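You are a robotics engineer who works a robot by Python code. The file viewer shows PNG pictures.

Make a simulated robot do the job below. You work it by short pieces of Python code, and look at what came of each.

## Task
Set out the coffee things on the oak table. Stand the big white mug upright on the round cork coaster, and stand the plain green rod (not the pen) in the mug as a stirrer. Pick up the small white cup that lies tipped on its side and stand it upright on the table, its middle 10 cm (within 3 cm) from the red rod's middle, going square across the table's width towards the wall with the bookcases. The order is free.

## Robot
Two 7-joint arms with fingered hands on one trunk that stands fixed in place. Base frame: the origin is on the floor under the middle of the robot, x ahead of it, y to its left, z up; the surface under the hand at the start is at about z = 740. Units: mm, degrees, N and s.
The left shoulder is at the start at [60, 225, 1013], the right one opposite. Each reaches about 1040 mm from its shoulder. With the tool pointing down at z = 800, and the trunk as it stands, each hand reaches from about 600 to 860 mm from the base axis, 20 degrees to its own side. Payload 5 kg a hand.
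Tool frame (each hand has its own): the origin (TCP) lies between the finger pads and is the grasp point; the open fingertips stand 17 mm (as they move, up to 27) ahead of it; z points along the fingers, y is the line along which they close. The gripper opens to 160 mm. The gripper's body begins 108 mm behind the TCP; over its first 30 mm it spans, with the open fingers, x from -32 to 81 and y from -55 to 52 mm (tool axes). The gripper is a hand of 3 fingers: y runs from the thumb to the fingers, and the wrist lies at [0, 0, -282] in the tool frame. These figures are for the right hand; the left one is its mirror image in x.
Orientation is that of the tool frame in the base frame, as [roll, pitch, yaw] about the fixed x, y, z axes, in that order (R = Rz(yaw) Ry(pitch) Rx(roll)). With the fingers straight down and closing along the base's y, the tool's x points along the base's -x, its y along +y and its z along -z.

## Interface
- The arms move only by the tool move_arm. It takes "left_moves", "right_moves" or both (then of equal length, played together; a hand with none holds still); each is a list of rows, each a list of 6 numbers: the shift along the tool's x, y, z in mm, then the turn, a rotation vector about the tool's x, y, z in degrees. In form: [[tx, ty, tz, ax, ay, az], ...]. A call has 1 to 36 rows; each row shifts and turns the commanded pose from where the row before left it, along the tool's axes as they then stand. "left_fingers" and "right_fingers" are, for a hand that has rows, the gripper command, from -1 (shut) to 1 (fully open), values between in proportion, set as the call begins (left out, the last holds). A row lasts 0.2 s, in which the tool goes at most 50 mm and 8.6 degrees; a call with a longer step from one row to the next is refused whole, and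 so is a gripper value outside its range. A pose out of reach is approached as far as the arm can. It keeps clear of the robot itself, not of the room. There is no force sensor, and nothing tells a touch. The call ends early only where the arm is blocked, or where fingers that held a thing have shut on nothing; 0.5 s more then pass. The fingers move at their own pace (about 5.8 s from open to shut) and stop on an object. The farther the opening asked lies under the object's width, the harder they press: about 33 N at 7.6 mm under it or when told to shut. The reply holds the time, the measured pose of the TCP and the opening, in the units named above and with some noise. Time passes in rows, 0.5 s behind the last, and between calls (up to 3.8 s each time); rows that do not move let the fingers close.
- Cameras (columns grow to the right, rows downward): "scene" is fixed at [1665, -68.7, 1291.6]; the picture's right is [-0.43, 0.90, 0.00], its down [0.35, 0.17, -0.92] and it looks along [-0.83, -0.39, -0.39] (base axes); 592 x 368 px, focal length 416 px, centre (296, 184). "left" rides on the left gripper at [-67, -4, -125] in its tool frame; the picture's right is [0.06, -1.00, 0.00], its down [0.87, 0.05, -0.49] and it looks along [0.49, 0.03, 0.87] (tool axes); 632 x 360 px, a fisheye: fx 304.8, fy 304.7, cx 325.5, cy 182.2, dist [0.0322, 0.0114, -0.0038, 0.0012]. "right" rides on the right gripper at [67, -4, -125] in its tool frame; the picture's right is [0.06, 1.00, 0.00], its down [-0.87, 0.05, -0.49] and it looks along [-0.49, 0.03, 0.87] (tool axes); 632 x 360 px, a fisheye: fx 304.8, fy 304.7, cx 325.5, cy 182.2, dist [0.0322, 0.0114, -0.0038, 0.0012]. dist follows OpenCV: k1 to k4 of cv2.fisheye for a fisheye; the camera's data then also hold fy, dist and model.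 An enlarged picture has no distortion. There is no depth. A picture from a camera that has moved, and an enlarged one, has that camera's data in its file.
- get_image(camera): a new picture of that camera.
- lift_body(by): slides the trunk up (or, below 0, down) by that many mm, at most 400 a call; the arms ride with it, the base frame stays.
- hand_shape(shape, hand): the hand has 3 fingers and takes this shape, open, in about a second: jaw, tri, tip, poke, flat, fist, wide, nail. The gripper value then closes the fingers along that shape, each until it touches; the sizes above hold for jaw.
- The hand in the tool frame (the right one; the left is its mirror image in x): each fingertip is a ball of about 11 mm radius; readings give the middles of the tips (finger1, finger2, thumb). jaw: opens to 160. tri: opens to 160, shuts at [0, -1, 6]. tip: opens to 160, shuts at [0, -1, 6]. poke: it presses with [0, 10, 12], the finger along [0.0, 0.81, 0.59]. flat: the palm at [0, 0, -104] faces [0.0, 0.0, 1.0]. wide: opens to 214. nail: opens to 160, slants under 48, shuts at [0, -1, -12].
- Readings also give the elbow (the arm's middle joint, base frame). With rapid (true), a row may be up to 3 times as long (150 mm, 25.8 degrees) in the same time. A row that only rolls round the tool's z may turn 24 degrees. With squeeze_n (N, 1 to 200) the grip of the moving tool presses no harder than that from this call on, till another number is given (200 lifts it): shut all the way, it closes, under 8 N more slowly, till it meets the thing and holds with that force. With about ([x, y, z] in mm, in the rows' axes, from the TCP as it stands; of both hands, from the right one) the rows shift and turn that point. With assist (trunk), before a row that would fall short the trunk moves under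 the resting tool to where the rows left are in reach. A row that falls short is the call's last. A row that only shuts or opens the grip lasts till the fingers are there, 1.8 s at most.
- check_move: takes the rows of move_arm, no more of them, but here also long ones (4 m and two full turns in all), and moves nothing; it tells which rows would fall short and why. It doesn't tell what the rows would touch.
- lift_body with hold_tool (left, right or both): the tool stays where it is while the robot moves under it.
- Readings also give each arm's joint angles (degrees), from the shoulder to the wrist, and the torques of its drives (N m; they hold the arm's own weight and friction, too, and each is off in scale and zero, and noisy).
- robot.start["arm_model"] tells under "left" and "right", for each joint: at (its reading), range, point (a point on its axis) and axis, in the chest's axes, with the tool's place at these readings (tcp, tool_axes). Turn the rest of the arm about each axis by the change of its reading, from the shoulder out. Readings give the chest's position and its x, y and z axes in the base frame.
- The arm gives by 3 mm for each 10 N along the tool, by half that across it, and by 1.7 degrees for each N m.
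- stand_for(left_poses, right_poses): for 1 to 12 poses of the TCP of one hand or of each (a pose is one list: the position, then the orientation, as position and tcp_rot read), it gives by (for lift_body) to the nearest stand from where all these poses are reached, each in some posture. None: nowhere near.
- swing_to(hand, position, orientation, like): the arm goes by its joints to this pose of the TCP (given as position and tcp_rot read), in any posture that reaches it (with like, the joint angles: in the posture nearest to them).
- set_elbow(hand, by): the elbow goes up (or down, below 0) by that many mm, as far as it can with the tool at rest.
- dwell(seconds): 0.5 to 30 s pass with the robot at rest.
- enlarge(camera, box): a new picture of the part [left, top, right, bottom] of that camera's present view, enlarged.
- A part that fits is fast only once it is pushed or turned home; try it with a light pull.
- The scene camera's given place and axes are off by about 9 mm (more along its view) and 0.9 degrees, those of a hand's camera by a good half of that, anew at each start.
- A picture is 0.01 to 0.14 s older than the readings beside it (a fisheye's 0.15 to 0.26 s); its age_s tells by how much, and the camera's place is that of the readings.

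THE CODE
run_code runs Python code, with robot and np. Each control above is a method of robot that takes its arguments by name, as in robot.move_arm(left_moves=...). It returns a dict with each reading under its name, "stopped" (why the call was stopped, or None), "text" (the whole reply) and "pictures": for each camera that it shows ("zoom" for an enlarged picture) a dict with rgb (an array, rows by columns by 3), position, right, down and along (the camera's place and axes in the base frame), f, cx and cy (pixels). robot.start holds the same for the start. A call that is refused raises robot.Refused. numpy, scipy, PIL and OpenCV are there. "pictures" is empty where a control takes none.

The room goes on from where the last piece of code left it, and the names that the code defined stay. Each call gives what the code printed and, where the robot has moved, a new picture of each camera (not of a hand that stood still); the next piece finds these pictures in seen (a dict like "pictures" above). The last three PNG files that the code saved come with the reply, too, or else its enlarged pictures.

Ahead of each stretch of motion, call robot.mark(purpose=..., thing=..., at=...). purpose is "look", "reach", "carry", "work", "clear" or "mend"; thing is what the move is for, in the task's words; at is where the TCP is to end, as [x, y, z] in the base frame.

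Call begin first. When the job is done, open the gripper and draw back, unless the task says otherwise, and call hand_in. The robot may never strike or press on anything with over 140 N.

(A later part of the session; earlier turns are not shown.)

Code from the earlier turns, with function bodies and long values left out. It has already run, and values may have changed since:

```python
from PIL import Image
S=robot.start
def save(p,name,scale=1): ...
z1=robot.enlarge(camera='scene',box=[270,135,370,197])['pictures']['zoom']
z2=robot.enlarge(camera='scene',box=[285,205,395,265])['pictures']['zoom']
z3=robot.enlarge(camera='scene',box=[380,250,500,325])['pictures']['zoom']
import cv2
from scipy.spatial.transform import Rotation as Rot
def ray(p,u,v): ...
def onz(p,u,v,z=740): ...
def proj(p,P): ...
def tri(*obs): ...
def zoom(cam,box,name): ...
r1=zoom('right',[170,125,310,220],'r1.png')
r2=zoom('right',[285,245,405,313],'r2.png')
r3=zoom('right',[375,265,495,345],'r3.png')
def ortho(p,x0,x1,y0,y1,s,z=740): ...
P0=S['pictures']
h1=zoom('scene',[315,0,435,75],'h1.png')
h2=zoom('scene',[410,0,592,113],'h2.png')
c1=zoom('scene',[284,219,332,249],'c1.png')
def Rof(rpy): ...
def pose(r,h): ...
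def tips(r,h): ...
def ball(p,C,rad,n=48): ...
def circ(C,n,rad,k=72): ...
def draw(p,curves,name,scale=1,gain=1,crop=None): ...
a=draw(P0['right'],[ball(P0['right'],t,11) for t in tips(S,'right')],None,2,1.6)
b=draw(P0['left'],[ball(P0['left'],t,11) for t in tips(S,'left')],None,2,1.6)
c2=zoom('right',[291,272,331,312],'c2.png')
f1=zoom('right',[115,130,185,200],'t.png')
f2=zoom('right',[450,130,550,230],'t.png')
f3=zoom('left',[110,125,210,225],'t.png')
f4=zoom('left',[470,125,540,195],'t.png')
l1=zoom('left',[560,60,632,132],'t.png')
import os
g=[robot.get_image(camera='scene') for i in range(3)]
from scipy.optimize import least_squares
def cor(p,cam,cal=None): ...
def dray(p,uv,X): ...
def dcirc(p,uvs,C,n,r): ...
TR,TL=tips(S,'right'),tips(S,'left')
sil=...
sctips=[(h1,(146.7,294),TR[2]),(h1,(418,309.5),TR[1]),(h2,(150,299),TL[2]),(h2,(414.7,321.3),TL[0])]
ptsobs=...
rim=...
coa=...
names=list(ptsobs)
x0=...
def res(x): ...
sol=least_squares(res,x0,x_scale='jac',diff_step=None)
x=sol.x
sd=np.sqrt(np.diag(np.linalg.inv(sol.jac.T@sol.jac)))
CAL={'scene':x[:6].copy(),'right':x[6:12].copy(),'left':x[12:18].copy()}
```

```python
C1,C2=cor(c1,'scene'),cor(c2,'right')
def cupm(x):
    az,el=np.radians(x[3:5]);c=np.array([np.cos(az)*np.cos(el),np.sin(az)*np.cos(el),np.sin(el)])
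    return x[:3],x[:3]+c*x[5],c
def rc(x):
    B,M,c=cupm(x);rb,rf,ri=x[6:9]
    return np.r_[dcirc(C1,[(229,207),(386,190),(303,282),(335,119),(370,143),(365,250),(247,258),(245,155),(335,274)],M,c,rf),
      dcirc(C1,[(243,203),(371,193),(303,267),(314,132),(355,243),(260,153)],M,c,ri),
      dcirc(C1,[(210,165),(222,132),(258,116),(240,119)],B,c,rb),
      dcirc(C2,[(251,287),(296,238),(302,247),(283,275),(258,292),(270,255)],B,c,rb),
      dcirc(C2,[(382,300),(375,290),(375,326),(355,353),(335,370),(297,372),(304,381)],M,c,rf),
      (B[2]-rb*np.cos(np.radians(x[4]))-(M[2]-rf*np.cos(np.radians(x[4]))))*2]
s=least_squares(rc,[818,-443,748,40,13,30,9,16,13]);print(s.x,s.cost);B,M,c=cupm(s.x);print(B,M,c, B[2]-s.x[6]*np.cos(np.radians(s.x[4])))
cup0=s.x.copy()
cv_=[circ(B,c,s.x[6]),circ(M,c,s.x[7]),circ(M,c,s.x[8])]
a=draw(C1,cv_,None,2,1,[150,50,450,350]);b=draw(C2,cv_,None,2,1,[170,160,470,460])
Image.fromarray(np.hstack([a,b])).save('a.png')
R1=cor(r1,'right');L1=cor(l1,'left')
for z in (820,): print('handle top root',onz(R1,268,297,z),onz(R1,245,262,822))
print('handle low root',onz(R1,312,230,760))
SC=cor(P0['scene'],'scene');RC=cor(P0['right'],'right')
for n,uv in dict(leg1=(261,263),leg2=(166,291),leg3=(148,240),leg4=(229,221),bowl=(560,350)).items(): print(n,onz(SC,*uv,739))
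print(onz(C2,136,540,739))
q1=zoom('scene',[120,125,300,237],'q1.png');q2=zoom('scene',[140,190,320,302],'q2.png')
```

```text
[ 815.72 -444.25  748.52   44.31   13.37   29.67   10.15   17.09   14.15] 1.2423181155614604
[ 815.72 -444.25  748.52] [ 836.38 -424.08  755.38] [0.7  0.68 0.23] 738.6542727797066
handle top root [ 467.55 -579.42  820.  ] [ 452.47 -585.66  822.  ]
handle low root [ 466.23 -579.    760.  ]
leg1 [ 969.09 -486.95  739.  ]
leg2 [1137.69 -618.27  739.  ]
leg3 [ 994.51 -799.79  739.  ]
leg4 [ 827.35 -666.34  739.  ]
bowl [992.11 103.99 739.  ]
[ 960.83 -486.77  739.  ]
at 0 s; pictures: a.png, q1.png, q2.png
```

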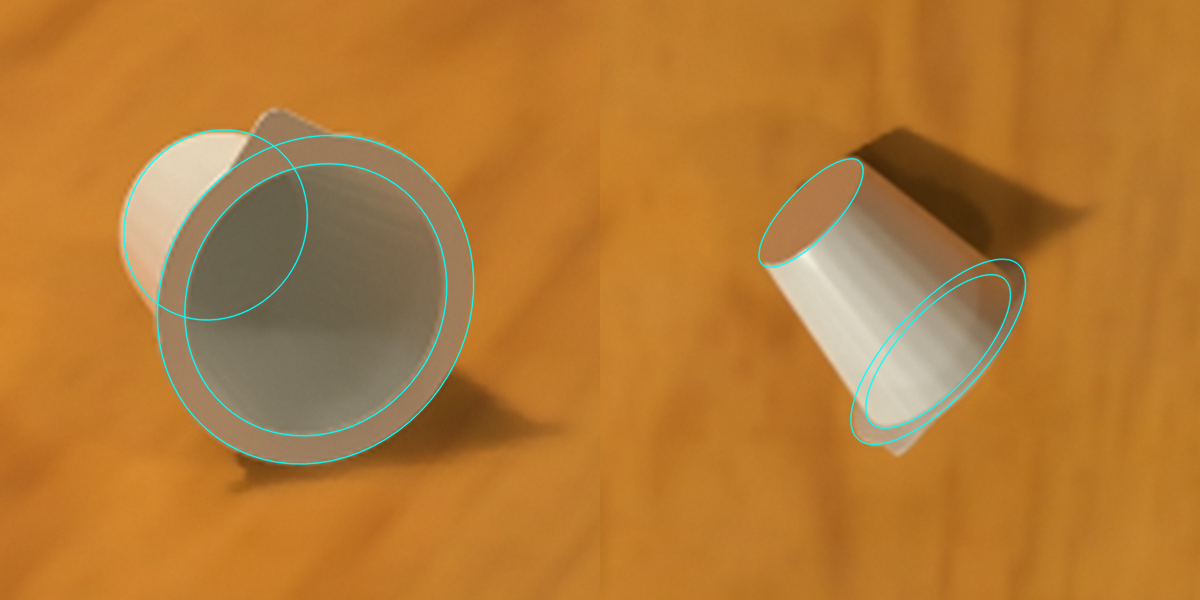

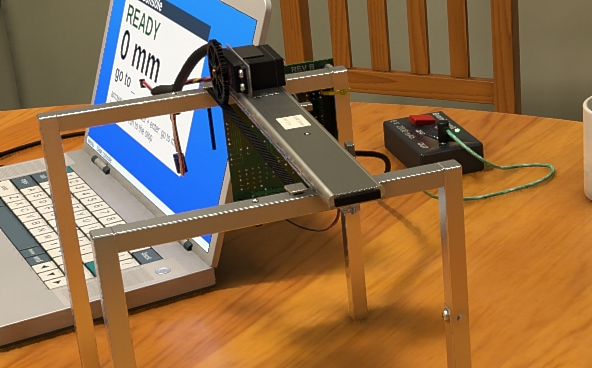

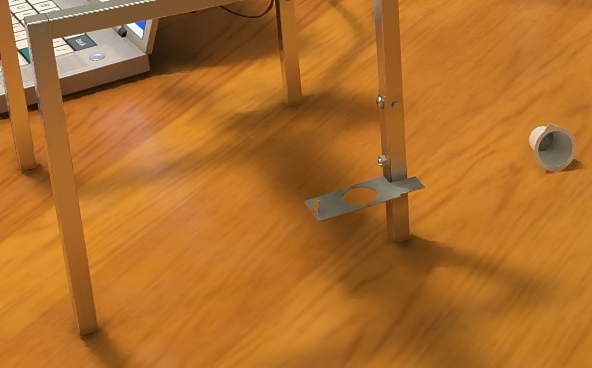

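```python
from scipy.spatial.transform import Slerp
ZT=738.8
AM=S['arm_model']
def fk(h,q,chestz=1013.):
    m=AM[h];R=np.eye(3);t=np.zeros(3);pts=[];axs=[]
    for i in range(7):
        a=np.array(m['axis'][i]);a=a/np.linalg.norm(a);p=np.array(m['point'][i])
        pts.append(R@p+t+[0,0,chestz]);axs.append(R@a)
        Ri=Rot.from_rotvec(a*np.radians(q[i]-m['at'][i])).as_matrix()
        t=t+R@(p-Ri@p);R=R@Ri
    return R@np.array(m['tcp'])+t+[0,0,chestz],R@np.array(m['tool_axes']).T,np.array(pts),np.array(axs)
def ik(h,p,R,q0,chestz=1013.,n=60):
    q=np.array(q0,float);rg=np.array(AM[h]['range'])
    for _ in range(n):
        pp,RR,pts,axs=fk(h,q,chestz)
        e=np.r_[(p-pp)/300,Rot.from_matrix(R@RR.T).as_rotvec()]
        if np.linalg.norm(e)<1e-4:break
        J=np.vstack([np.cross(axs,pp-pts).T/300,axs.T])
        dq=J.T@np.linalg.solve(J@J.T+1e-3*np.eye(6),e)
        dq*=min(1,.2/np.abs(dq).max())
        q=np.clip(q+np.degrees(dq),rg[:,0],rg[:,1])
    return q,np.linalg.norm(e[:3])*300,np.degrees(np.linalg.norm(e[3:]))
def Rz(a):return Rot.from_euler('z',a,degrees=True).as_matrix()
def Ry(a):return Rot.from_euler('y',a,degrees=True).as_matrix()
def Rx(a):return Rot.from_euler('x',a,degrees=True).as_matrix()
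RD=np.diag([-1.,1,-1])
def tool(az,tilt,roll=0): return Rz(az)@Ry(-tilt)@RD@Rz(roll)
def path(way,vmax=38,wmax=7.5,n=None,blend=1.6,ramp=2.5):
    # smooth path through way points [(p,R)], corners rounded, eased at both ends
    P=np.array([w[0] for w in way],float);Q=Rot.from_matrix(np.array([w[1] for w in way]))
    seg=[max(np.linalg.norm(P[i+1]-P[i])/(way[i+1][2] if len(way[i+1])>2 else vmax),np.degrees((Q[i].inv()*Q[i+1]).magnitude())/wmax,1e-3) for i in range(len(P)-1)]
    T=np.r_[0,np.cumsum(seg)];L=T[-1];sl=Slerp(T,Q)
    N=n or int(np.ceil(L+ramp))
    tt=np.linspace(0,1,400);k=min(.5,ramp/N);v=np.minimum(1,np.minimum(tt,1-tt)/k);cs=np.r_[0,np.cumsum((v[1:]+v[:-1])/2)];cs/=cs[-1]
    out=[]
    for s in np.interp(np.arange(1,N+1)/N,tt,cs)*L:
        b=max(0,min(blend,s,L-s));ss=np.clip(s+np.linspace(-b,b,11),0,L)
        out.append((np.array([np.interp(ss,T,P[:,j]).mean() for j in range(3)]),sl(ss).mean().as_matrix()))
    return out
def rows(start,poses):
    p,R=start[:2];o=[]
    for p2,R2 in poses:
        o.append(np.r_[R.T@(p2-p),np.degrees(Rot.from_matrix(R.T@R2).as_rotvec())].round(4).tolist());p,R=p2,R2
    return o
CMD={h:pose(S,h) for h in('left','right')};LAST=S
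def grip(w):return float(np.clip(w/80-1,-1,1))
def show(r,h='right'):
    print('t',r['t'],'stopped',r['stopped']);
    for k in('position','tcp_rot','gripper_width','fingertips','joint angles','joint torques','elbow'):print(' ',k,r[h+'_'+k])
    p,R=pose(r,h);print('  off cmd',p-CMD[h][0],np.degrees(Rot.from_matrix(R@CMD[h][1].T).as_rotvec()),'chest',r['chest position'])
def go(right=None,left=None,**kw):
    global LAST
    if right is not None:kw['right_moves']=rows(CMD['right'],right)
    if left is not None:kw['left_moves']=rows(CMD['left'],left)
    r=robot.move_arm(**kw);LAST=r
    if right is not None:CMD['right']=right[-1]
    if left is not None:CMD['left']=left[-1]
    if r['stopped']:print(r['text'])
    show(r);return r
def sim(poses,q0,h='right',every=4,cz=1013.):
    q=q0
    for i,(p,R) in enumerate(poses):
        q,ep,er=ik(h,p,R,q,cz)
        if i%every==0 or i==len(poses)-1 or ep>1: 
            pts=fk(h,q,cz)[2];print(i,p.round(0),q.round(0),'elbow',pts[3].round(0),'wrist',pts[5].round(0),round(ep,1),round(er,1))
    return q
MUG=np.array([504.1,-561.4]);COA=np.array([962.7,-141.5])
Rm=tool(-5,45);pm=np.r_[MUG,798]+4*Rm[:,2]
pre=pm-105*Rm[:,2]+[0,0,15]
pa=path([CMD['right'],(pre,Rm)])
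q=sim(pa,S['right_joint angles']);q=sim(path([(pre,Rm),(pm,Rm)]),q)
Rp=tool(5,45);pp=np.r_[COA,803]+4*Rp[:,2]
q=sim(path([(pm,Rm),(pm+[0,0,70],Rm),(pp+[0,0,65],Rp),(pp,Rp)]),q)
print(robot.check_move(right_moves=rows(CMD['right'],[(pre,Rm),(pm,Rm),(pm+[0,0,70],Rm),(pp+[0,0,65],Rp),(pp,Rp)]),left_moves=rows(CMD['left'],[(np.array([480,300,1077.]),tool(30,0))]*5))['text'])
sim(path([CMD['left'],(np.array([480,300,1077.]),tool(30,0))]),S['left_joint angles'],'left')
```

```text
0 [ 320. -429. 1114.] [  23.  -19.    6.  109.  -48.  100. -136.] elbow [ -24. -322. 1396.] wrist [ 315. -429. 1396.] 0.0 0.0
4 [ 368. -483. 1016.] [  22.  -19.   -9.  124.  -28.   56. -131.] elbow [ -32. -331. 1391.] wrist [ 273. -477. 1281.] 0.0 0.0
8 [ 422. -543.  907.] [ -25.  -15.  -70.  134.   23.   10. -169.] elbow [  -6. -426. 1357.] wrist [ 239. -528. 1120.] 0.0 0.0
10 [ 433. -555.  884.] [ -42.  -23.  -87.  135.   24.    1. -172.] elbow [ -26. -476. 1317.] wrist [ 235. -538. 1084.] 0.0 0.0
0 [ 437. -556.  879.] [ -45.  -23.  -89.  134.   25.    0. -172.] elbow [ -22. -482. 1313.] wrist [ 239. -538. 1078.] 0.0 0.0
4 [ 503. -561.  800.] [ -77.  -33. -117.  128.   27.  -13. -171.] elbow [  44. -558. 1241.] wrist [ 304. -544.  999.] 0.0 0.0
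5 [ 507. -562.  795.] [ -79.  -34. -118.  128.   27.  -14. -171.] elbow [  48. -561. 1235.] wrist [ 308. -544.  994.] 0.0 0.0
0 [ 507. -562.  803.] [ -78.  -32. -117.  128.   27.  -13. -171.] elbow [  48. -556. 1243.] wrist [ 308. -544. 1002.] 0.0 0.0
4 [ 557. -515.  865.] [ -90.  -21. -121.  127.   35.   -9. -167.] elbow [  95. -504. 1302.] wrist [ 359. -502. 1064.] 0.0 0.0
8 [ 666. -416.  865.] [-128.  -26. -142.  119.   55.  -19. -172.] elbow [ 203. -480. 1291.] wrist [ 467. -410. 1064.] 0.0 0.0
9 [ 694. -391.  865.] [-129.  -29. -142.  117.   62.  -22. -172.] elbow [ 217. -487. 1277.] wrist [ 484. -411. 1055.] 39.7 6.3
10 [ 721. -366.  865.] [-129.  -33. -139.  114.   68.  -27. -172.] elbow [ 232. -497. 1257.] wrist [ 505. -404. 1049.] 66.0 11.9
11 [ 748. -341.  865.] [-129.  -38. -134.  110.   74.  -34. -172.] elbow [ 250. -507. 1230.] wrist [ 529. -390. 1045.] 79.4 16.3
12 [ 775. -316.  865.] [-129.  -44. -129.  106.   77.  -41. -172.] elbow [ 270. -517. 1196.] wrist [ 556. -373. 1042.] 87.9 20.0
13 [ 802. -291.  865.] [-129.  -51. -123.  101.   80.  -49. -172.] elbow [ 290. -524. 1156.] wrist [ 582. -360. 1037.] 101.0 23.4
14 [ 830. -266.  865.] [-129.  -58. -117.   97.   80.  -56. -172.] elbow [ 306. -528. 1116.] wrist [ 605. -354. 1030.] 126.9 26.7
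15 [ 857. -241.  865.] [-129.  -63. -114.   93.   80.  -61. -172.] elbow [ 317. -528. 1082.] wrist [ 622. -357. 1019.] 165.1 30.0
16 [ 884. -216.  865.] [-129.  -67. -111.   89.   79.  -65. -172.] elbow [ 325. -527. 1055.] wrist [ 637. -363. 1006.] 210.6 33.2
17 [ 911. -191.  865.] [-129.  -71. -110.   86.   78.  -68. -172.] elbow [ 330. -524. 1033.] wrist [ 648. -371.  993.] 259.5 36.3
18 [ 936. -168.  862.] [-129.  -73. -109.   83.   76.  -70. -172.] elbow [ 333. -522. 1014.] wrist [ 656. -379.  978.] 304.9 38.9
19 [ 953. -152.  848.] [-129.  -76. -109.   81.   74.  -70. -172.] elbow [ 335. -519.  999.] wrist [ 661. -383.  957.] 335.8 40.2
20 [ 966. -141.  830.] [-129.  -78. -110.   80.   72.  -69. -172.] elbow [ 337. -517.  985.] wrist [ 663. -385.  933.] 356.5 40.8
21 [ 966. -141.  808.] [-129.  -79. -112.   80.   70.  -67. -172.] elbow [ 338. -515.  977.] wrist [ 661. -384.  912.] 355.2 40.1
22 [ 966. -141.  800.] [-129.  -79. -113.   80.   70.  -66. -172.] elbow [ 338. -515.  974.] wrist [ 661. -383.  905.] 354.8 39.9
right hand would fall short: row 4, 5 (row 4: joint 1 at its end (1 is at the shoulder); short by 215.0 mm and 3.0 degrees; another posture of the arm reaches the last pose; with assist the robot looks for a place from which the rows are in reach)
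left fingertips at the last pose, as now bent (base frame): [[446.0, 386.0, 1071.0], [420.0, 371.0, 1071.0], [525.0, 220.0, 1072.0]]
right fingertips at the last pose, as now bent (base frame): [[952.0, -53.0, 784.0], [974.0, -51.0, 805.0], [978.0, -234.0, 796.0]]
0 [ 529.  -52. 1077.] [-43.  34.  -7.  76. -43. 100. 100.] elbow [ 250.  169. 1365.] wrist [ 529.  -52. 1359.] 0.0 0.0
4 [ 512.   69. 1077.] [-39.  21. -11.  90. -42.  95. 104.] elbow [ 206.  247. 1389.] wrist [ 512.   69. 1359.] 0.0 0.0
8 [ 493.  206. 1077.] [-33.  10. -18.  98. -45.  93. 104.] elbow [ 156.  314. 1395.] wrist [ 493.  206. 1359.] 0.0 0.0
12 [ 480.  300. 1077.] [-27.   5. -22.  99. -47.  94. 101.] elbow [ 129.  343. 1393.] wrist [ 480.  300. 1359.] 0.0 0.0
at 0 s; pictures: scene
```

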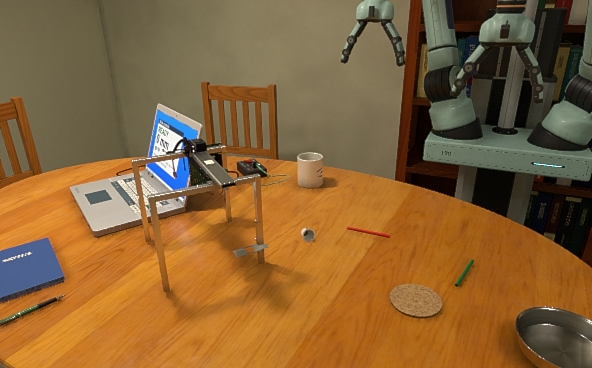

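```python
def chk(way,h='right',left=None):
    kw={h+'_moves':rows(CMD[h],[w[:2] for w in way])}
    if left is not None: kw['left_moves']=rows(CMD['left'],[left]*len(way))
    return robot.check_move(**kw)['text'].split('\n')[:-1]
LP=(np.array([470,300,1077.]),tool(30,0))
for azm,azp,tl in[(25,25,45),(25,15,45),(35,25,45),(25,20,42)]:
    Rm=tool(azm,tl);pm=np.r_[MUG,798]+4*Rm[:,2];pre=pm-105*Rm[:,2]+[0,0,15]
    Rp=tool(azp,tl);pp=np.r_[COA,803]+4*Rp[:,2]
    Rr=tool(-12.8,2);pr=np.array([795,-52.5,742])
    Rs=tool(30,80,180);ps=np.r_[COA,870]
    Rc=tool(-20,14,0)@Rz(98);pc=np.array([826,-434,762.])
    Rd=tool(35,70,180);pd=np.array([641,-299,765.])
    W=[(pre,Rm),(pm,Rm),(pm+[0,0,70],Rm),(pp+[0,0,65],Rp),(pp,Rp),(pp-110*Rp[:,2],Rp),(pr+[0,0,80],Rr),(pr,Rr),(pr+[0,0,60],Rr),
       (np.array([850,-110,920.]),tool(55,55,110)),(ps+[0,0,80],Rs),(ps,Rs),(ps-90*Rs[:,2],Rs),(pc+[-30,40,100],Rc),(pc,Rc),(pc+[-10,0,60],Rc),(pd+[0,0,50],Rd),(pd,Rd)]
    print(azm,azp,tl,chk(W,left=LP))
    if azm==25 and azp==25:
        q=S['right_joint angles'];prev=CMD['right']
        for w in W:
            for p_,R_ in path([prev,w]): q,ep,er=ik('right',p_,R_,q)
            prev=w;pts=fk('right',q)[2];print('  ',w[0].round(0),q.round(0),'elbow',pts[3].round(0),'wrist',pts[5].round(0),round(ep,1),round(er,1))
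```

```text
25 25 45 ['right hand would fall short: row 4, 5, 6, 7, 8, 9, 10, 11, 12, 13, 14, 15, 16, 17 (row 4: joint 1 at its end (1 is at the shoulder); short by 187.0 mm and 0.0 degrees; another posture of the arm reaches the last pose; with assist the robot looks for a place from which the rows are in reach)', 'left fingertips at the last pose, as now bent (base frame): [[436.0, 386.0, 1071.0], [410.0, 371.0, 1071.0], [515.0, 220.0, 1072.0]]']
   [ 439. -592.  884.] [ -57.  -41.  -94.  110.  -29.   45. -172.] elbow [ -51. -558. 1212.] wrist [ 259. -676. 1084.] 0.0 0.0
   [ 507. -560.  795.] [ -75.  -46. -110.  110.  -31.   29. -163.] elbow [  19. -596. 1166.] wrist [ 326. -644.  994.] 0.0 0.0
   [ 507. -560.  865.] [ -71.  -40. -102.  110.  -28.   36. -163.] elbow [   8. -575. 1208.] wrist [ 326. -644. 1064.] 0.0 0.0
   [ 965. -140.  865.] [-129.  -84.  -91.   69. -129.   70.  -96.] elbow [ 342. -508.  954.] wrist [ 690. -446.  988.] 319.7 21.5
   [ 965. -140.  800.] [-129.  -84.  -97.   68. -127.   62.  -93.] elbow [ 342. -507.  950.] wrist [ 691. -442.  949.] 310.7 20.5
   [ 895. -173.  878.] [-129.  -82.  -90.   78. -129.   72.  -94.] elbow [ 341. -511.  968.] wrist [ 671. -395. 1027.] 195.6 13.8
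   [795. -52. 822.] [-129.  -84.  -93.   76. -147.  134.  -69.] elbow [ 342. -507.  953.] wrist [ 679. -402.  990.] 398.1 35.9
   [795. -52. 742.] [-129.  -84.  -99.   76. -143.  123.  -63.] elbow [ 342. -507.  949.] wrist [ 678. -393.  949.] 393.4 33.9
   [795. -52. 802.] [-129.  -84.  -94.   76. -146.  131.  -67.] elbow [ 342. -507.  952.] wrist [ 679. -399.  980.] 395.8 35.3
   [ 850. -110.  920.] [-129.  -80.  -90.   75.  -92.   62.  -24.] elbow [ 339. -514.  979.] wrist [ 678. -421. 1037.] 161.1 11.9
   [ 963. -142.  950.] [-129.  -84.  -96.   75. -120.   20.  100.] elbow [ 342. -507.  951.] wrist [ 681. -401.  967.] 178.3 11.5
   [ 963. -142.  870.] [-129.  -84. -105.   73. -129.   10.  115.] elbow [ 341. -506.  944.] wrist [ 680. -404.  906.] 177.5 11.3
   [ 886. -186.  886.] [-129.  -84. -103.   88. -140.   13.  124.] elbow [ 341. -507.  946.] wrist [ 646. -325.  935.] 0.2 0.0
   [ 796. -394.  862.] [-129.  -74.  -90.   64. -142.  116.   10.] elbow [ 333. -522. 1025.] wrist [ 681. -495. 1090.] 162.9 12.5
   [ 826. -434.  762.] [-129.  -82.  -90.   54. -145.  106.    7.] elbow [ 341. -511.  965.] wrist [ 694. -538.  989.] 174.7 12.5
   [ 816. -434.  822.] [-129.  -77.  -90.   56. -143.  112.    6.] elbow [ 337. -518. 1002.] wrist [ 688. -538. 1049.] 172.6 12.7
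   [ 641. -299.  815.] [ -91.  -84.  -97.  121. -107.   25.   78.] elbow [ 108. -612.  911.] wrist [ 424. -451.  911.] 0.0 0.0
   [ 641. -299.  765.] [ -92.  -84. -105.  119. -106.   17.   78.] elbow [ 110. -611.  907.] wrist [ 424. -451.  861.] 0.0 0.0
25 15 45 ['right hand would fall short: row 4, 5, 6, 7, 8, 9, 10, 11, 12, 13, 14, 15, 16, 17 (row 4: joint 1 at its end (1 is at the shoulder); short by 190.0 mm and 3.0 degrees; another posture of the arm reaches the last pose; with assist the robot looks for a place from which the rows are in reach)', 'left fingertips at the last pose, as now bent (base frame): [[436.0, 386.0, 1071.0], [410.0, 371.0, 1071.0], [515.0, 220.0, 1072.0]]']
35 25 45 ['right hand would fall short: row 4, 5, 6, 7, 8, 9, 10, 11, 12, 13, 14, 15, 16, 17 (row 4: joint 1 at its end (1 is at the shoulder); short by 187.0 mm and 3.0 degrees; another posture of the arm reaches the last pose; with assist the robot looks for a place from which the rows are in reach)', 'left fingertips at the last pose, as now bent (base frame): [[436.0, 386.0, 1071.0], [410.0, 371.0, 1071.0], [515.0, 220.0, 1072.0]]']
25 20 42 ['right hand would fall short: row 4, 5, 6, 7, 8, 9, 10, 11, 12, 13, 14, 15, 16, 17 (row 4: joint 1 at its end (1 is at the shoulder); short by 200.0 mm and 2.0 degrees; another posture of the arm reaches the last pose; with assist the robot looks for a place from which the rows are in reach)', 'left fingertips at the last pose, as now bent (base frame): [[436.0, 386.0, 1071.0], [410.0, 371.0, 1071.0], [515.0, 220.0, 1072.0]]']
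at 0 s; pictures: scene
```

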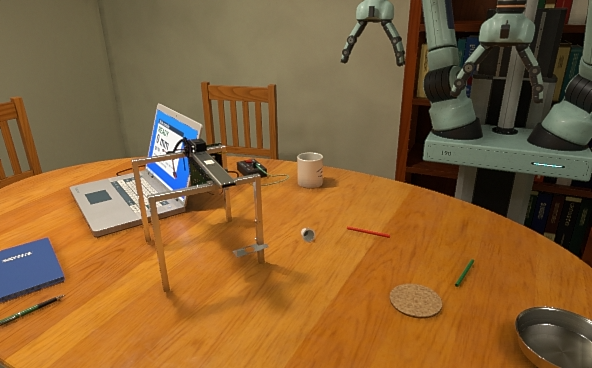

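```python
def simW(W,q=None,start=None,cz=1013.):
    q=LAST['right_joint angles'] if q is None else q;prev=start or CMD['right']
    for w in W:
        for p_,R_ in path([prev,w]): q,ep,er=ik('right',p_,R_,q,cz)
        prev=w;pts=fk('right',q,cz)[2];print('  ',w[0].round(0),q.round(0),'elbow',pts[3].round(0),'wrist',pts[5].round(0),round(ep,1),round(er,1))
for azm,azp,tl in[(-15,5,45),(-25,5,45),(-35,0,45),(-100,-20,45),(-115,-25,45),(-125,-25,45)]:
    Rm=tool(azm,tl);pm=np.r_[MUG,798]+4*Rm[:,2];pre=pm-105*Rm[:,2]+[0,0,15]
    Rp=tool(azp,tl);pp=np.r_[COA,803]+4*Rp[:,2]
    W=[(pre,Rm),(pm,Rm),(pm+[0,0,70],Rm),(pp+[0,0,65],Rp),(pp,Rp),(pp-110*Rp[:,2],Rp),(pr+[0,0,80],Rr),(pr,Rr),(pr+[0,0,60],Rr),
       (np.array([850,-110,920.]),tool(55,55,110)),(ps+[0,0,80],Rs),(ps,Rs),(ps-90*Rs[:,2],Rs),(pc+[-30,40,100],Rc),(pc,Rc),(pc+[-10,0,60],Rc),(pd+[0,0,50],Rd),(pd,Rd)]
    print(azm,azp,tl,chk(W,left=LP)[0])
    if azm in(-25,-115): simW(W)
```

```text
-15 5 45 every row is in reach
-25 5 45 every row is in reach
   [ 439. -531.  884.] [ 72.  -2.  29. 145.  -6. -23. -97.] elbow [  85. -378. 1386.] wrist [ 259. -447. 1084.] 0.0 0.0
   [ 507. -563.  795.] [  66.   21.   27.  134.   17.  -34. -119.] elbow [ 148. -493. 1301.] wrist [ 326. -478.  994.] 0.0 0.0
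   [ 507. -563.  865.] [  65.   10.   28.  134.   17.  -22. -120.] elbow [ 119. -438. 1350.] wrist [ 326. -478. 1064.] 0.0 0.0
   [ 966. -141.  865.] [  16.   77.   64.   53.   90.  -60. -172.] elbow [ 449. -319. 1060.] wrist [ 766. -158. 1064.] 0.4 44.6
   [ 966. -141.  800.] [  15.   77.   53.   54.   90.  -49. -172.] elbow [ 452. -316. 1050.] wrist [ 766. -158.  999.] 0.4 42.3
   [ 888. -148.  878.] [  21.   62.   52.   78.   90.  -54. -172.] elbow [ 412. -379. 1137.] wrist [ 689. -165. 1077.] 0.2 26.4
   [795. -52. 822.] [  -4.   95.  123.   28.   90. -137. -172.] elbow [ 459. -163. 1018.] wrist [ 785.  -50. 1104.] 0.3 10.9
   [795. -52. 742.] [   1.  100.  114.   33.   90. -127. -172.] elbow [ 459. -180.  968.] wrist [ 785.  -50. 1024.] 0.2 14.1
   [795. -52. 802.] [  -2.   97.  121.   31.   90. -135. -172.] elbow [ 459. -168. 1003.] wrist [ 785.  -50. 1084.] 0.3 11.1
   [ 850. -110.  920.] [  21.  110.  147.   69.   91. -111. -160.] elbow [ 430. -302.  872.] wrist [ 718. -299. 1082.] 0.0 0.0
   [ 963. -142.  950.] [  22.  118.  147.   70.   63.  -62. -102.] elbow [ 412. -283.  825.] wrist [ 722. -280.  999.] 0.0 0.0
   [ 963. -142.  870.] [  31.  118.  130.   68.   69.  -47. -107.] elbow [ 390. -321.  801.] wrist [ 722. -280.  919.] 0.0 0.0
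   [ 886. -186.  886.] [ 46. 118. 120.  88.  69. -52. -93.] elbow [ 337. -390.  771.] wrist [ 646. -325.  935.] 0.0 0.0
   [ 796. -394.  862.] [  36.   78.   97.   58.  110. -122.  -94.] elbow [ 401. -440. 1026.] wrist [ 732. -371. 1135.] 0.0 0.0
   [ 826. -434.  762.] [  35.   86.   98.   46.   96. -108. -110.] elbow [ 411. -420.  979.] wrist [ 762. -411. 1035.] 0.0 0.0
   [ 816. -434.  822.] [  35.   81.   99.   48.  102. -115. -106.] elbow [ 408. -429. 1008.] wrist [ 752. -411. 1095.] 0.0 0.0
   [ 641. -299.  815.] [ 85. 118. 108. 121.  92. -70. -90.] elbow [ 126. -498.  724.] wrist [ 424. -451.  911.] 0.0 0.0
   [ 641. -299.  765.] [ 89. 118. 101. 119.  90. -61. -98.] elbow [ 102. -498.  719.] wrist [ 424. -451.  861.] 0.0 0.0
-35 0 45 every row is in reach
-100 -20 45 every row is in reach
-115 -25 45 every row is in reach
   [ 534. -497.  884.] [  18.   37.   17.   95. -103.  109.   20.] elbow [ 324. -396. 1266.] wrist [ 618. -316. 1084.] 0.0 0.0
   [ 503. -564.  795.] [  28.   42.   17.   99. -107.   97.   30.] elbow [ 325. -441. 1227.] wrist [ 587. -383.  994.] 0.0 0.0
   [ 503. -564.  865.] [  26.   35.   17.   99. -104.  101.   22.] elbow [ 299. -429. 1267.] wrist [ 587. -383. 1064.] 0.0 0.0
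   [ 965. -143.  865.] [  -5.   77.   32.   34. -110.   68.  -42.] elbow [ 455. -191. 1086.] wrist [ 785.  -59. 1064.] 0.0 0.0
   [ 965. -143.  800.] [  -4.   81.   31.   35. -113.   64.  -36.] elbow [ 460. -193. 1055.] wrist [785. -59. 999.] 0.0 0.0
   [ 895. -110.  878.] [  -4.   65.   29.   62. -116.   71.  -24.] elbow [ 436. -230. 1160.] wrist [ 714.  -26. 1077.] 0.0 0.0
   [795. -52. 822.] [ -8.  77.  35.  28. -87. 104. -85.] elbow [ 452. -174. 1093.] wrist [ 785.  -50. 1104.] 0.0 0.0
   [795. -52. 742.] [ -4.  81.  37.  33. -87.  95. -77.] elbow [ 459. -188. 1058.] wrist [ 785.  -50. 1024.] 0.0 0.0
   [795. -52. 802.] [ -6.  78.  36.  30. -87. 102. -82.] elbow [ 454. -180. 1086.] wrist [ 785.  -50. 1084.] 0.0 0.0
   [ 850. -110.  920.] [ 35.  69.  71.  70. -63.  49. -31.] elbow [ 393. -444. 1072.] wrist [ 718. -299. 1082.] 0.0 0.0
   [ 963. -142.  950.] [ 32.  71.  57.  70. -34.  -2.  49.] elbow [ 405. -428. 1060.] wrist [ 722. -280.  999.] 0.0 0.0
   [ 963. -142.  870.] [ 35.  81.  62.  68. -40.  -3.  44.] elbow [ 407. -429.  988.] wrist [ 722. -280.  919.] 0.0 0.0
   [ 886. -186.  886.] [ 46.  71.  59.  88. -34. -12.  47.] elbow [ 354. -501. 1035.] wrist [ 646. -324.  935.] 0.0 0.0
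   [ 796. -394.  862.] [ 17.  50.  19.  58. -63.  73.  16.] elbow [ 382. -381. 1199.] wrist [ 732. -371. 1135.] 0.0 0.0
   [ 826. -434.  762.] [ 20.  63.  18.  46. -63.  70.  11.] elbow [ 416. -386. 1114.] wrist [ 762. -411. 1035.] 0.0 0.0
   [ 816. -434.  822.] [ 19.  57.  19.  48. -62.  74.   9.] elbow [ 402. -388. 1153.] wrist [ 752. -411. 1095.] 0.0 0.0
   [ 641. -299.  815.] [ 83.  64.  67. 121. -30.  -3.  27.] elbow [ 140. -619. 1042.] wrist [ 424. -451.  911.] 0.0 0.0
   [ 641. -299.  765.] [ 83.  70.  63. 119. -34.  -3.  24.] elbow [ 142. -620.  996.] wrist [ 424. -451.  861.] 0.0 0.0
-125 -25 45 every row is in reach
at 0 s; pictures: scene
```

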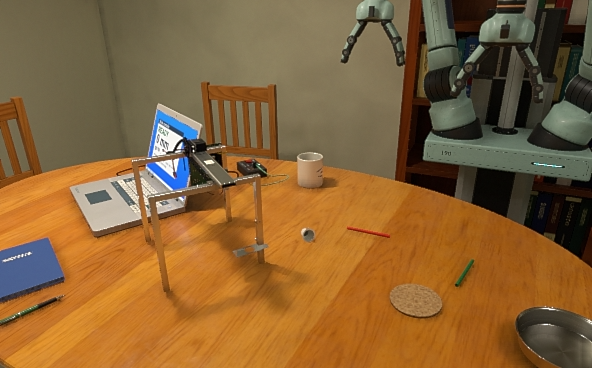

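```python
Rm=tool(-115,45);pm=np.r_[MUG,798]+4*Rm[:,2];pre=pm-100*Rm[:,2]+[0,0,10]
LP=(np.array([470,280,1077.]),CMD['left'][1])
pa=path([CMD['right'],(pre,Rm)],wmax=8);pl=path([CMD['left'],LP],n=len(pa))
print(len(pa),robot.check_move(right_moves=rows(CMD['right'],pa),left_moves=rows(CMD['left'],pl))['text'])
robot.mark(purpose='reach',thing='big white mug',at=pm.round(0).tolist())
r=go(pa,pl,right_fingers=grip(126))
print(r['left_position']);RA=r
```

```text
18 every row is in reach
left fingertips at the last pose, as now bent (base frame): [[484.0, 371.0, 1071.0], [454.0, 371.0, 1071.0], [469.0, 188.0, 1072.0]]
right fingertips at the last pose, as now bent (base frame): [[617.0, -534.0, 861.0], [608.0, -553.0, 882.0], [449.0, -465.0, 873.0]]
t 4.2 stopped None
  position [534.1, -500.9, 875.4]
  tcp_rot [179.6, 45.0, 64.5]
  gripper_width 124.3
  fingertips [[14.9, 74.1, 5.8], [-15.3, 73.9, 6.0], [0.9, -74.0, 5.3]]
  joint angles [17.5, 37.8, 15.1, 94.8, -102.2, 106.4, 21.4]
  joint torques [-9.73, -29.53, 5.57, -9.2, -0.84, 0.43, 0.05]
  elbow [329.4, -393.8, 1262.9]
  off cmd [ 1.31 -1.02 -0.48] [-0.12 -0.26 -0.22] chest [0.9, 0.3, 1013.3]
[469.6, 280.6, 1075.7]
at 4 s; pictures: scene, right, left
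```

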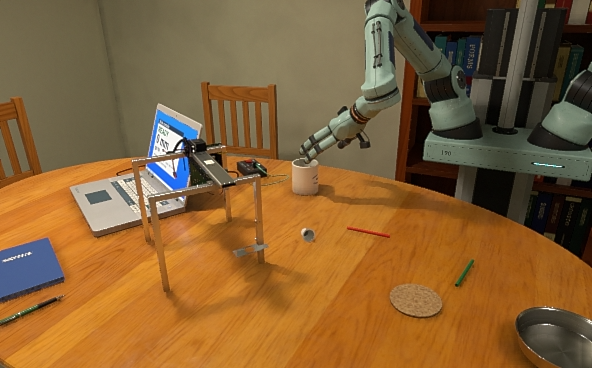

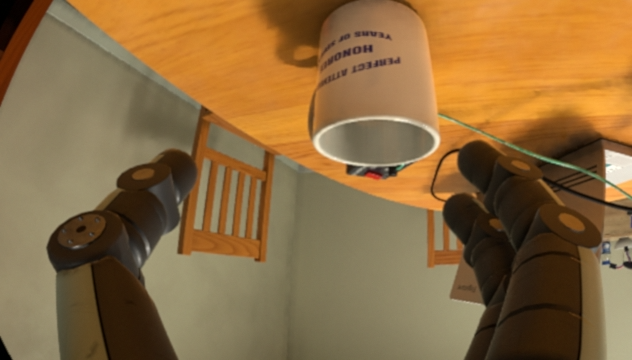

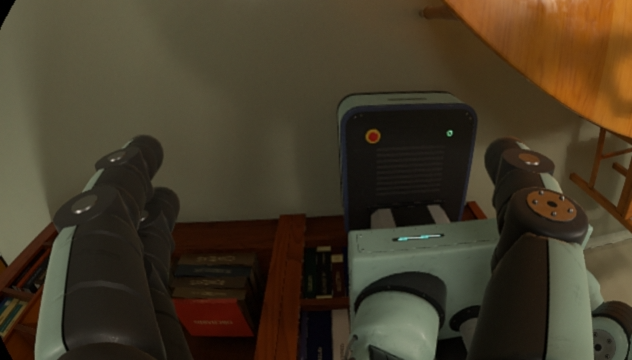

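```python
print('lowest fingertip bottom on the path',min((p+np.array(S['right_fingertips'])@R.T)[:,2].min()-12 for p,R in pa))
A1=dict(seen)
m1=zoom('scene',[260,140,360,202],'m1.png');m2=zoom('right',[280,0,470,190],'m2.png')
s_now=robot.get_image(camera='scene')['pictures']['scene']
d=np.abs(s_now['rgb'].astype(int)-P0['scene']['rgb'].astype(int)).clip(0,85).astype(np.uint8)*3
Image.fromarray(cv2.resize(d,None,fx=2,fy=2)).save('d.png')
```

```text
lowest fingertip bottom on the path 848.8915872327539
at 4 s; pictures: m1.png, m2.png, d.png
```

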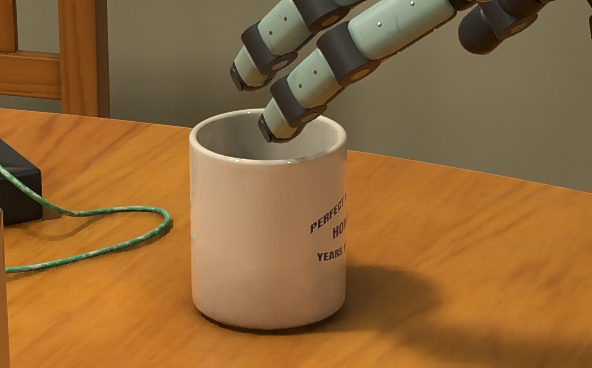

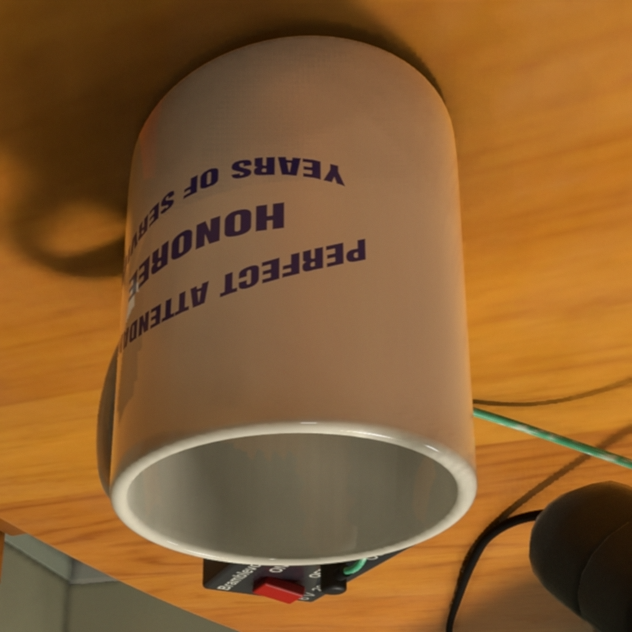

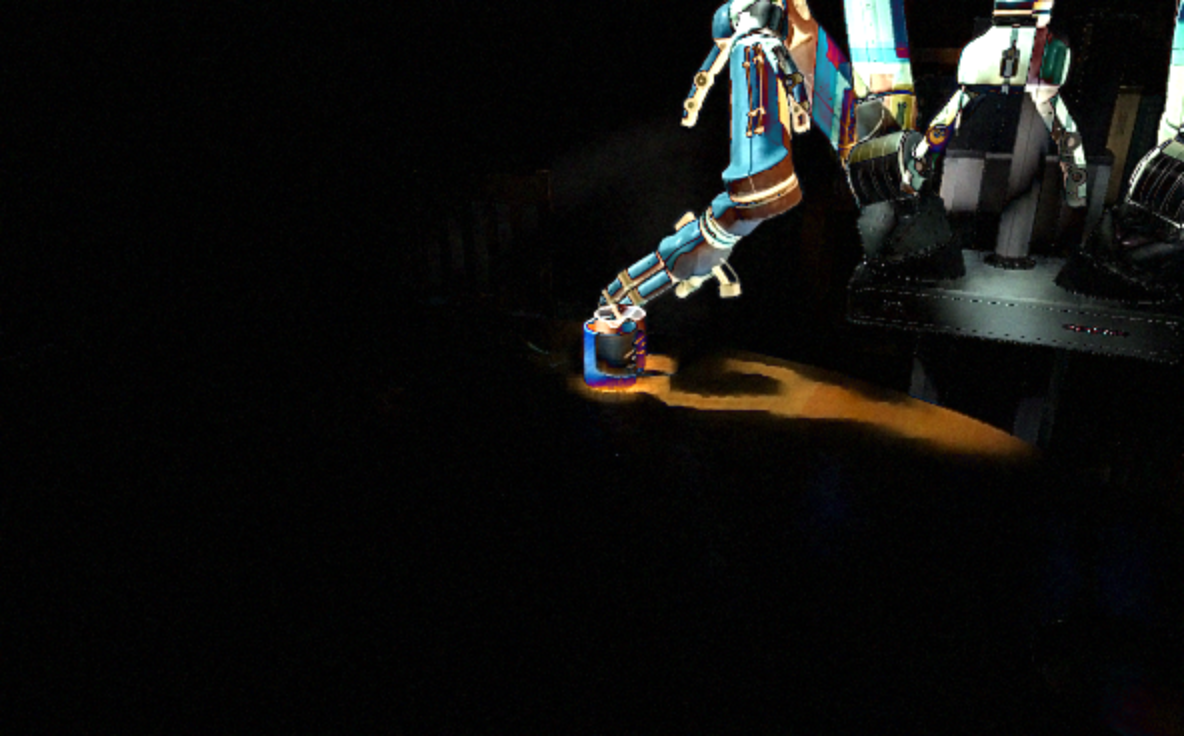

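```python
M1,M2=cor(m1,'scene'),cor(m2,'right')
o1=[(189.5,137),(347.5,136),(250,109),(215,115),(335,121),(198,124)]
o2=[(110,497),(477,487),(300,565),(200,556),(400,550),(135,530),(455,521),(290,423),(180,440),(420,438)]
for nm,f in dict(both=lambda x:np.r_[dcirc(M1,o1,x[:3],[0,0,1],x[3]),dcirc(M2,o2[:7],x[:3],[0,0,1],x[3])],
                 hand=lambda x:np.r_[dcirc(M2,o2[:7],x[:3],[0,0,1],x[3]),5*(x[3]-40.7)],
                 scene=lambda x:np.r_[dcirc(M1,o1,x[:3],[0,0,1],x[3]),x[2]-834]).items():
    s=least_squares(f,[560,-550,834,41]);print(nm,s.x,s.cost)
    if nm=='both':mg=s.x
a=draw(M2,[circ(mg[:3],[0,0,1],mg[3]),circ([*mg[:2],ZT+4],[0,0,1],mg[3])]+[ball(M2,t,10.5) for t in tips(RA,'right')],'a.png')
b=draw(M1,[circ(mg[:3],[0,0,1],mg[3]),circ([*mg[:2],ZT+4],[0,0,1],mg[3])]+[ball(M1,t,10.5) for t in tips(RA,'right')],'b.png',2)
```

```text
both [ 546.87 -559.79  831.78   42.14] 40.432995034972826
hand [ 546.59 -556.21  836.48   40.7 ] 0.37414816227876896
scene [ 561.01 -553.75  834.     41.04] 0.09952349572732506
at 4 s; pictures: a.png, b.png
```

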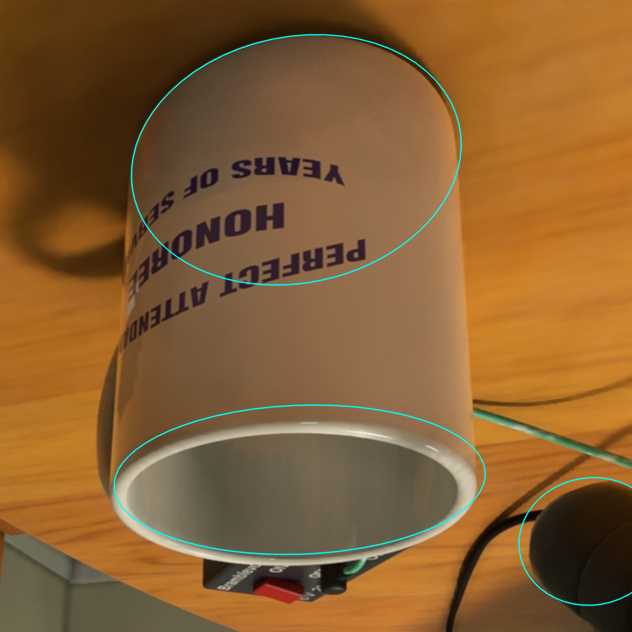

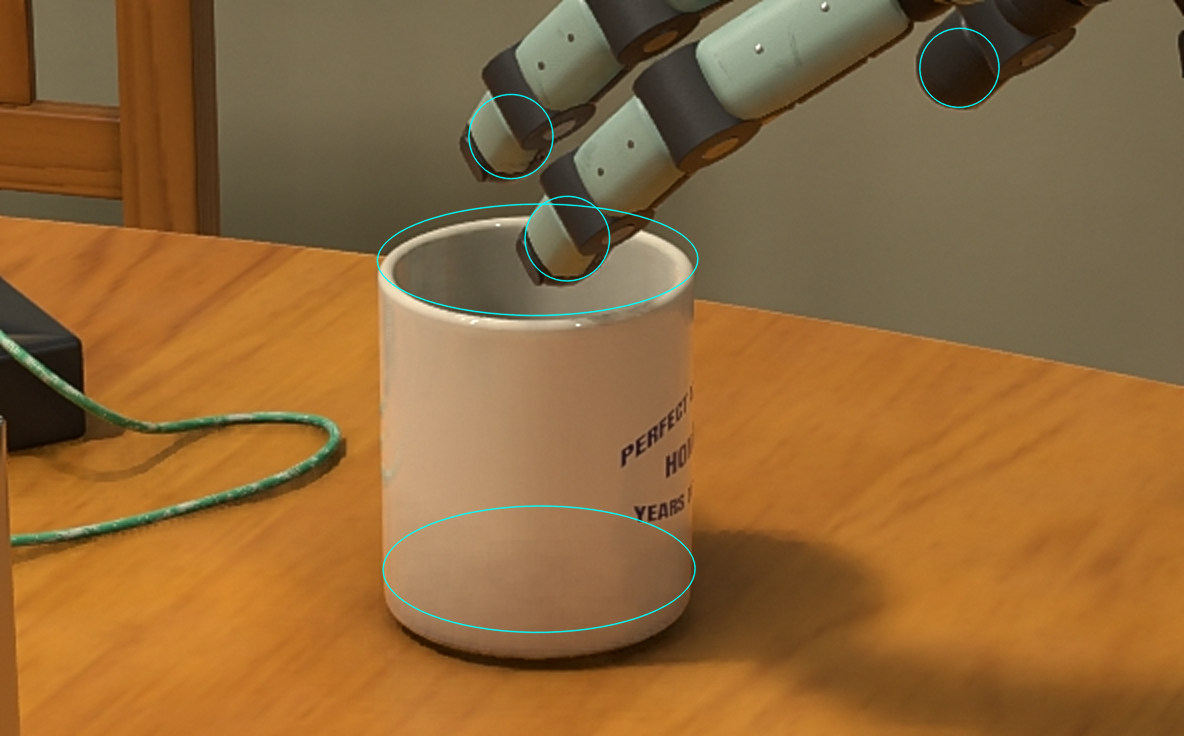

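```python
print(m1['age_s'],m2['age_s'])
F1=cor(f1,'right');Q1=cor(q1,'scene')
Xb,e=tri((F1,82,256),(Q1,423,119));print('red button',Xb,e,'->',proj(M2,Xb))
def intool(p,r,h='right'):
    pp,R=pose(r,h);return R.T@(p['position']-pp),R.T@p['along'],R.T@p['right']
np.set_printoptions(precision=3)
print(intool(P0['right'],S));print(intool(m2,RA));print(intool(A1['right'],RA))
r=robot.dwell(seconds=1.0);LAST=r;show(r);RB=r
m3=zoom('scene',[260,140,360,202],'m3.png');m4=zoom('right',[280,0,470,190],'m4.png')
print(intool(m4,RB));np.set_printoptions(precision=2)
```

```text
0.085 0.176
red button [ 478.19 -809.4   774.72] [0.4, 0.4] -> [[273.46 587.04]]
(array([  66.2  ,   -5.585, -122.91 ]), array([-0.49 ,  0.03 ,  0.871]), array([0.063, 0.998, 0.001]))
(array([  65.848,   -3.292, -124.563]), array([-0.491,  0.031,  0.871]), array([ 0.062,  0.998, -0.001]))
(array([  65.848,   -3.292, -124.563]), array([-0.491,  0.031,  0.871]), array([ 0.062,  0.998, -0.001]))
t 5.2 stopped None
  position [533.8, -500.6, 875.5]
  tcp_rot [179.9, 45.0, 64.9]
  gripper_width 124.3
  fingertips [[14.9, 74.1, 5.8], [-15.3, 73.9, 6.0], [0.9, -74.0, 5.3]]
  joint angles [17.4, 37.8, 15.0, 94.8, -102.2, 106.5, 21.2]
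  joint torques [-9.2, -29.84, 5.77, -9.7, -0.82, 0.35, 0.07]
  elbow [324.4, -393.0, 1265.3]
  off cmd [ 1.012 -0.722 -0.382] [-0.03  -0.064 -0.029] chest [0.8, 0.4, 1013.3]
(array([  65.589,   -3.664, -123.154]), array([-0.492,  0.03 ,  0.87 ]), array([0.062, 0.998, 0.   ]))
at 5 s; pictures: scene, m3.png, m4.png
```

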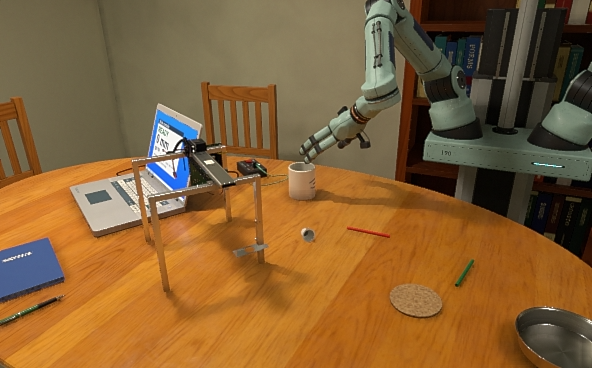

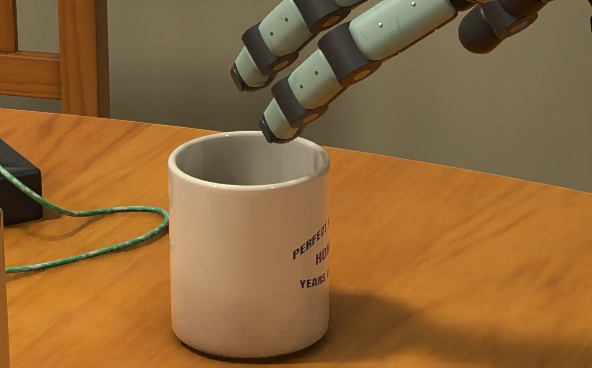

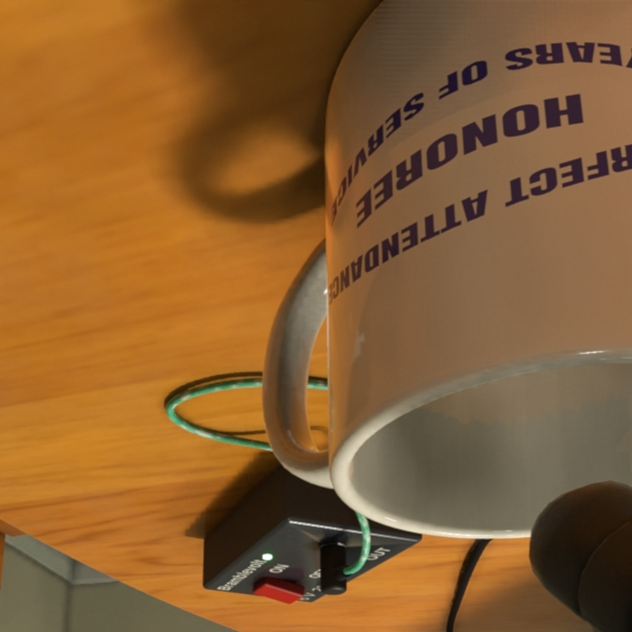

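```python
m5=zoom('right',[340,0,550,190],'m5.png');m6=zoom('scene',[260,140,360,202],'m6.png')
M6=cor(m6,'scene');M5=cor(m5,'right')
o1=[(167.5,160),(331,160),(235,131),(195,137),(318,144),(176,147)]
s=least_squares(lambda x:np.r_[dcirc(M6,o1,x[:3],[0,0,1],x[3]),x[2]-834],[600,-550,834,41]);mg=s.x;print(mg,s.cost)
print('diff of the two scene zooms',np.abs(m6['rgb'].astype(int)-m3['rgb']).mean())
a=draw(M5,[circ(mg[:3],[0,0,1],mg[3]),circ([*mg[:2],ZT+4],[0,0,1],mg[3])],'a.png')
b=draw(M6,[circ(mg[:3],[0,0,1],mg[3]),circ([*mg[:2],ZT+4],[0,0,1],mg[3])],'b.png',2)
os.remove('m5.png');os.remove('m6.png')
```

```text
[ 596.34 -549.05  834.     41.45] 0.1874391421802305
diff of the two scene zooms 0.812425026929103
at 5 s; pictures: a.png, b.png
```

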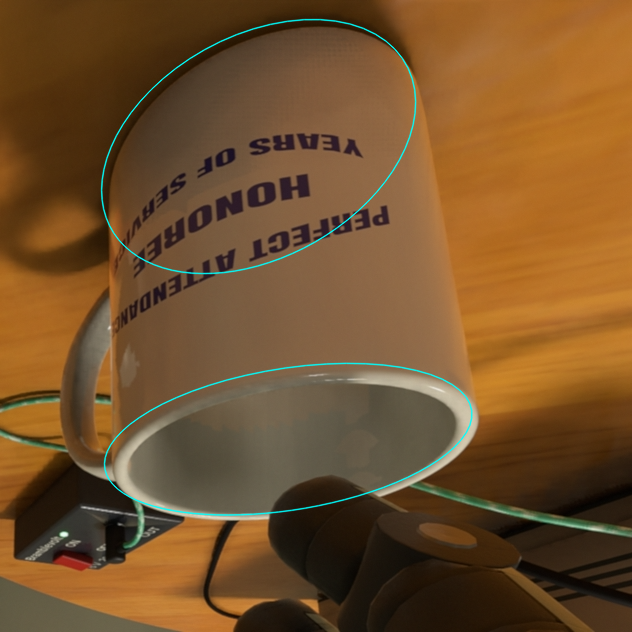

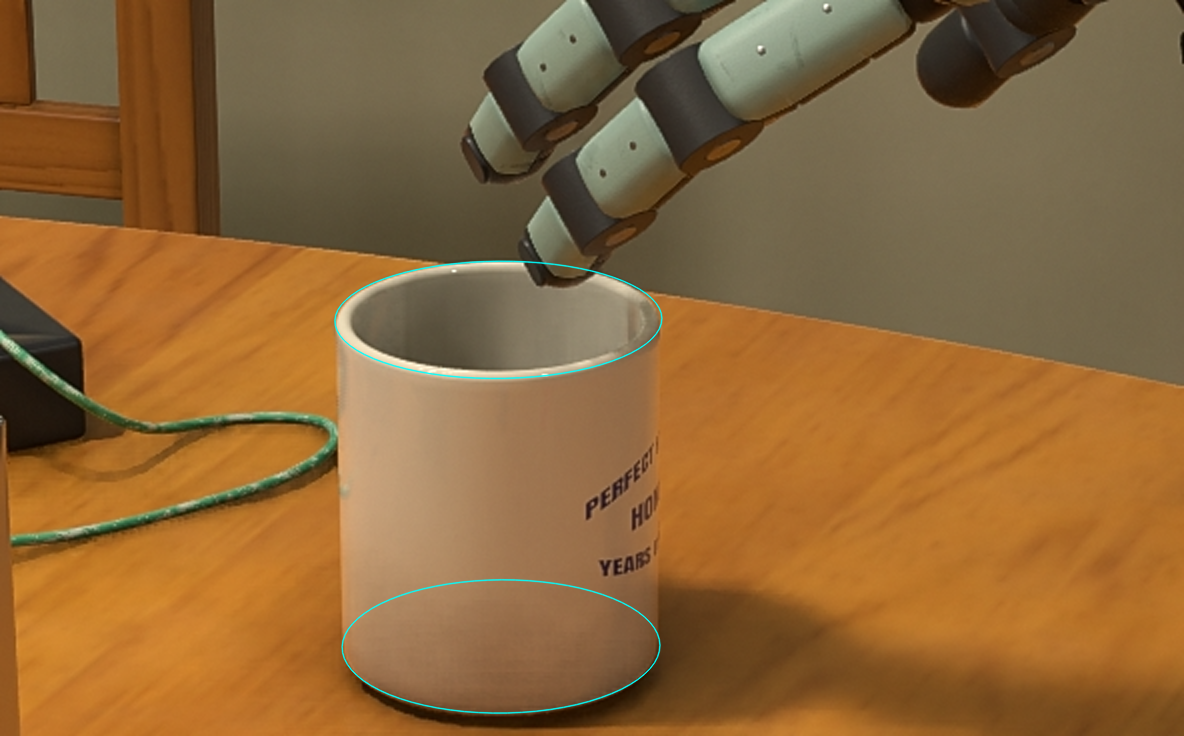

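```python
o2=[(112,468),(478,416),(230,519),(160,510),(125,492),(440,468),(465,445),(400,490)]
s=least_squares(lambda x:np.r_[dcirc(M6,o1,x[:3],[0,0,1],x[3])*.5,dcirc(M5,o2,x[:3],[0,0,1],x[3])],[600,-550,834,41]);mg=s.x;print(mg,s.cost)
MUG=mg[:2].copy()
def handpts(w):
    # balls (centre, radius) along the fingers, tool frame, jaw shape
    out=[]
    for x,sg,rad in((15,1,11.5),(-15,1,11.5),(0,-1,12.5)):
        y=w/2+11.3;k=np.array([[x,sg*y,6],[x,sg*(y+2),-21],[x,sg*max(y+2,50),-58],[x,sg*38,-108]])
        for a,b in zip(k[:-1],k[1:]):
            out+=[np.r_[a+(b-a)*t,rad] for t in np.linspace(0,1,5)]
    return np.array(out+[[70,-4,-125,20]])
def mugclear(poses,w,c,haz,zb=ZT):
    H=handpts(w);m=1e9;h=np.array([np.cos(np.radians(haz)),np.sin(np.radians(haz))])
    for (p0,R0),(p1,R1) in zip(poses[:-1],poses[1:]):
      for t in(0,.5,1):
        X=(p0+H[:,:3]@R0.T)*(1-t)+t*(p1+H[:,:3]@R1.T);v=X[:,:2]-c
        d1=np.hypot(np.maximum(np.linalg.norm(v,axis=1)-41,0),np.maximum(X[:,2]-zb-97,0))
        d2=np.hypot(np.maximum(np.linalg.norm(v-np.outer(np.clip(v@h,0,68),h),axis=1)-8,0),np.maximum(X[:,2]-zb-92,0))
        m=min(m,(np.minimum(d1,d2)-H[:,3]).min())
    return m
pm=np.r_[MUG,798]+4*Rm[:,2];pre=pm-85*Rm[:,2]+[0,0,27]
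pa=path([CMD['right'],(pre,Rm),(pm,Rm)],vmax=28,blend=1.0)
cl=mugclear([CMD['right']]+pa,124,MUG,205);print(len(pa),'clear',cl)
Rp=tool(-22,45);pp=np.r_[COA,803]+4*Rp[:,2]
print(chk([(pre,Rm),(pm,Rm),(pm+[0,0,70],Rm),(pp+[0,0,65],Rp),(pp,Rp)]))
assert cl>8
robot.mark(purpose='reach',thing='big white mug',at=pm.round(0).tolist())
r=go(pa)
```

```text
[ 597.97 -548.53  835.85   40.82] 0.8717071477337488
10 clear 13.733008588991197
['every row is in reach']
t 7.6 stopped None
  position [596.2, -551.6, 796.0]
  tcp_rot [179.9, 45.0, 64.9]
  gripper_width 124.3
  fingertips [[14.9, 74.1, 5.8], [-15.3, 73.9, 6.0], [0.9, -74.0, 5.3]]
  joint angles [20.7, 51.6, 13.2, 77.4, -105.4, 102.7, 17.2]
  joint torques [-10.12, -33.53, 5.42, -10.08, -0.84, 0.23, 0.12]
  elbow [382.1, -407.7, 1181.5]
  off cmd [-0.57 -0.51  0.83] [-0.03 -0.06 -0.03] chest [0.8, 0.4, 1012.5]
at 8 s; pictures: scene, right
```

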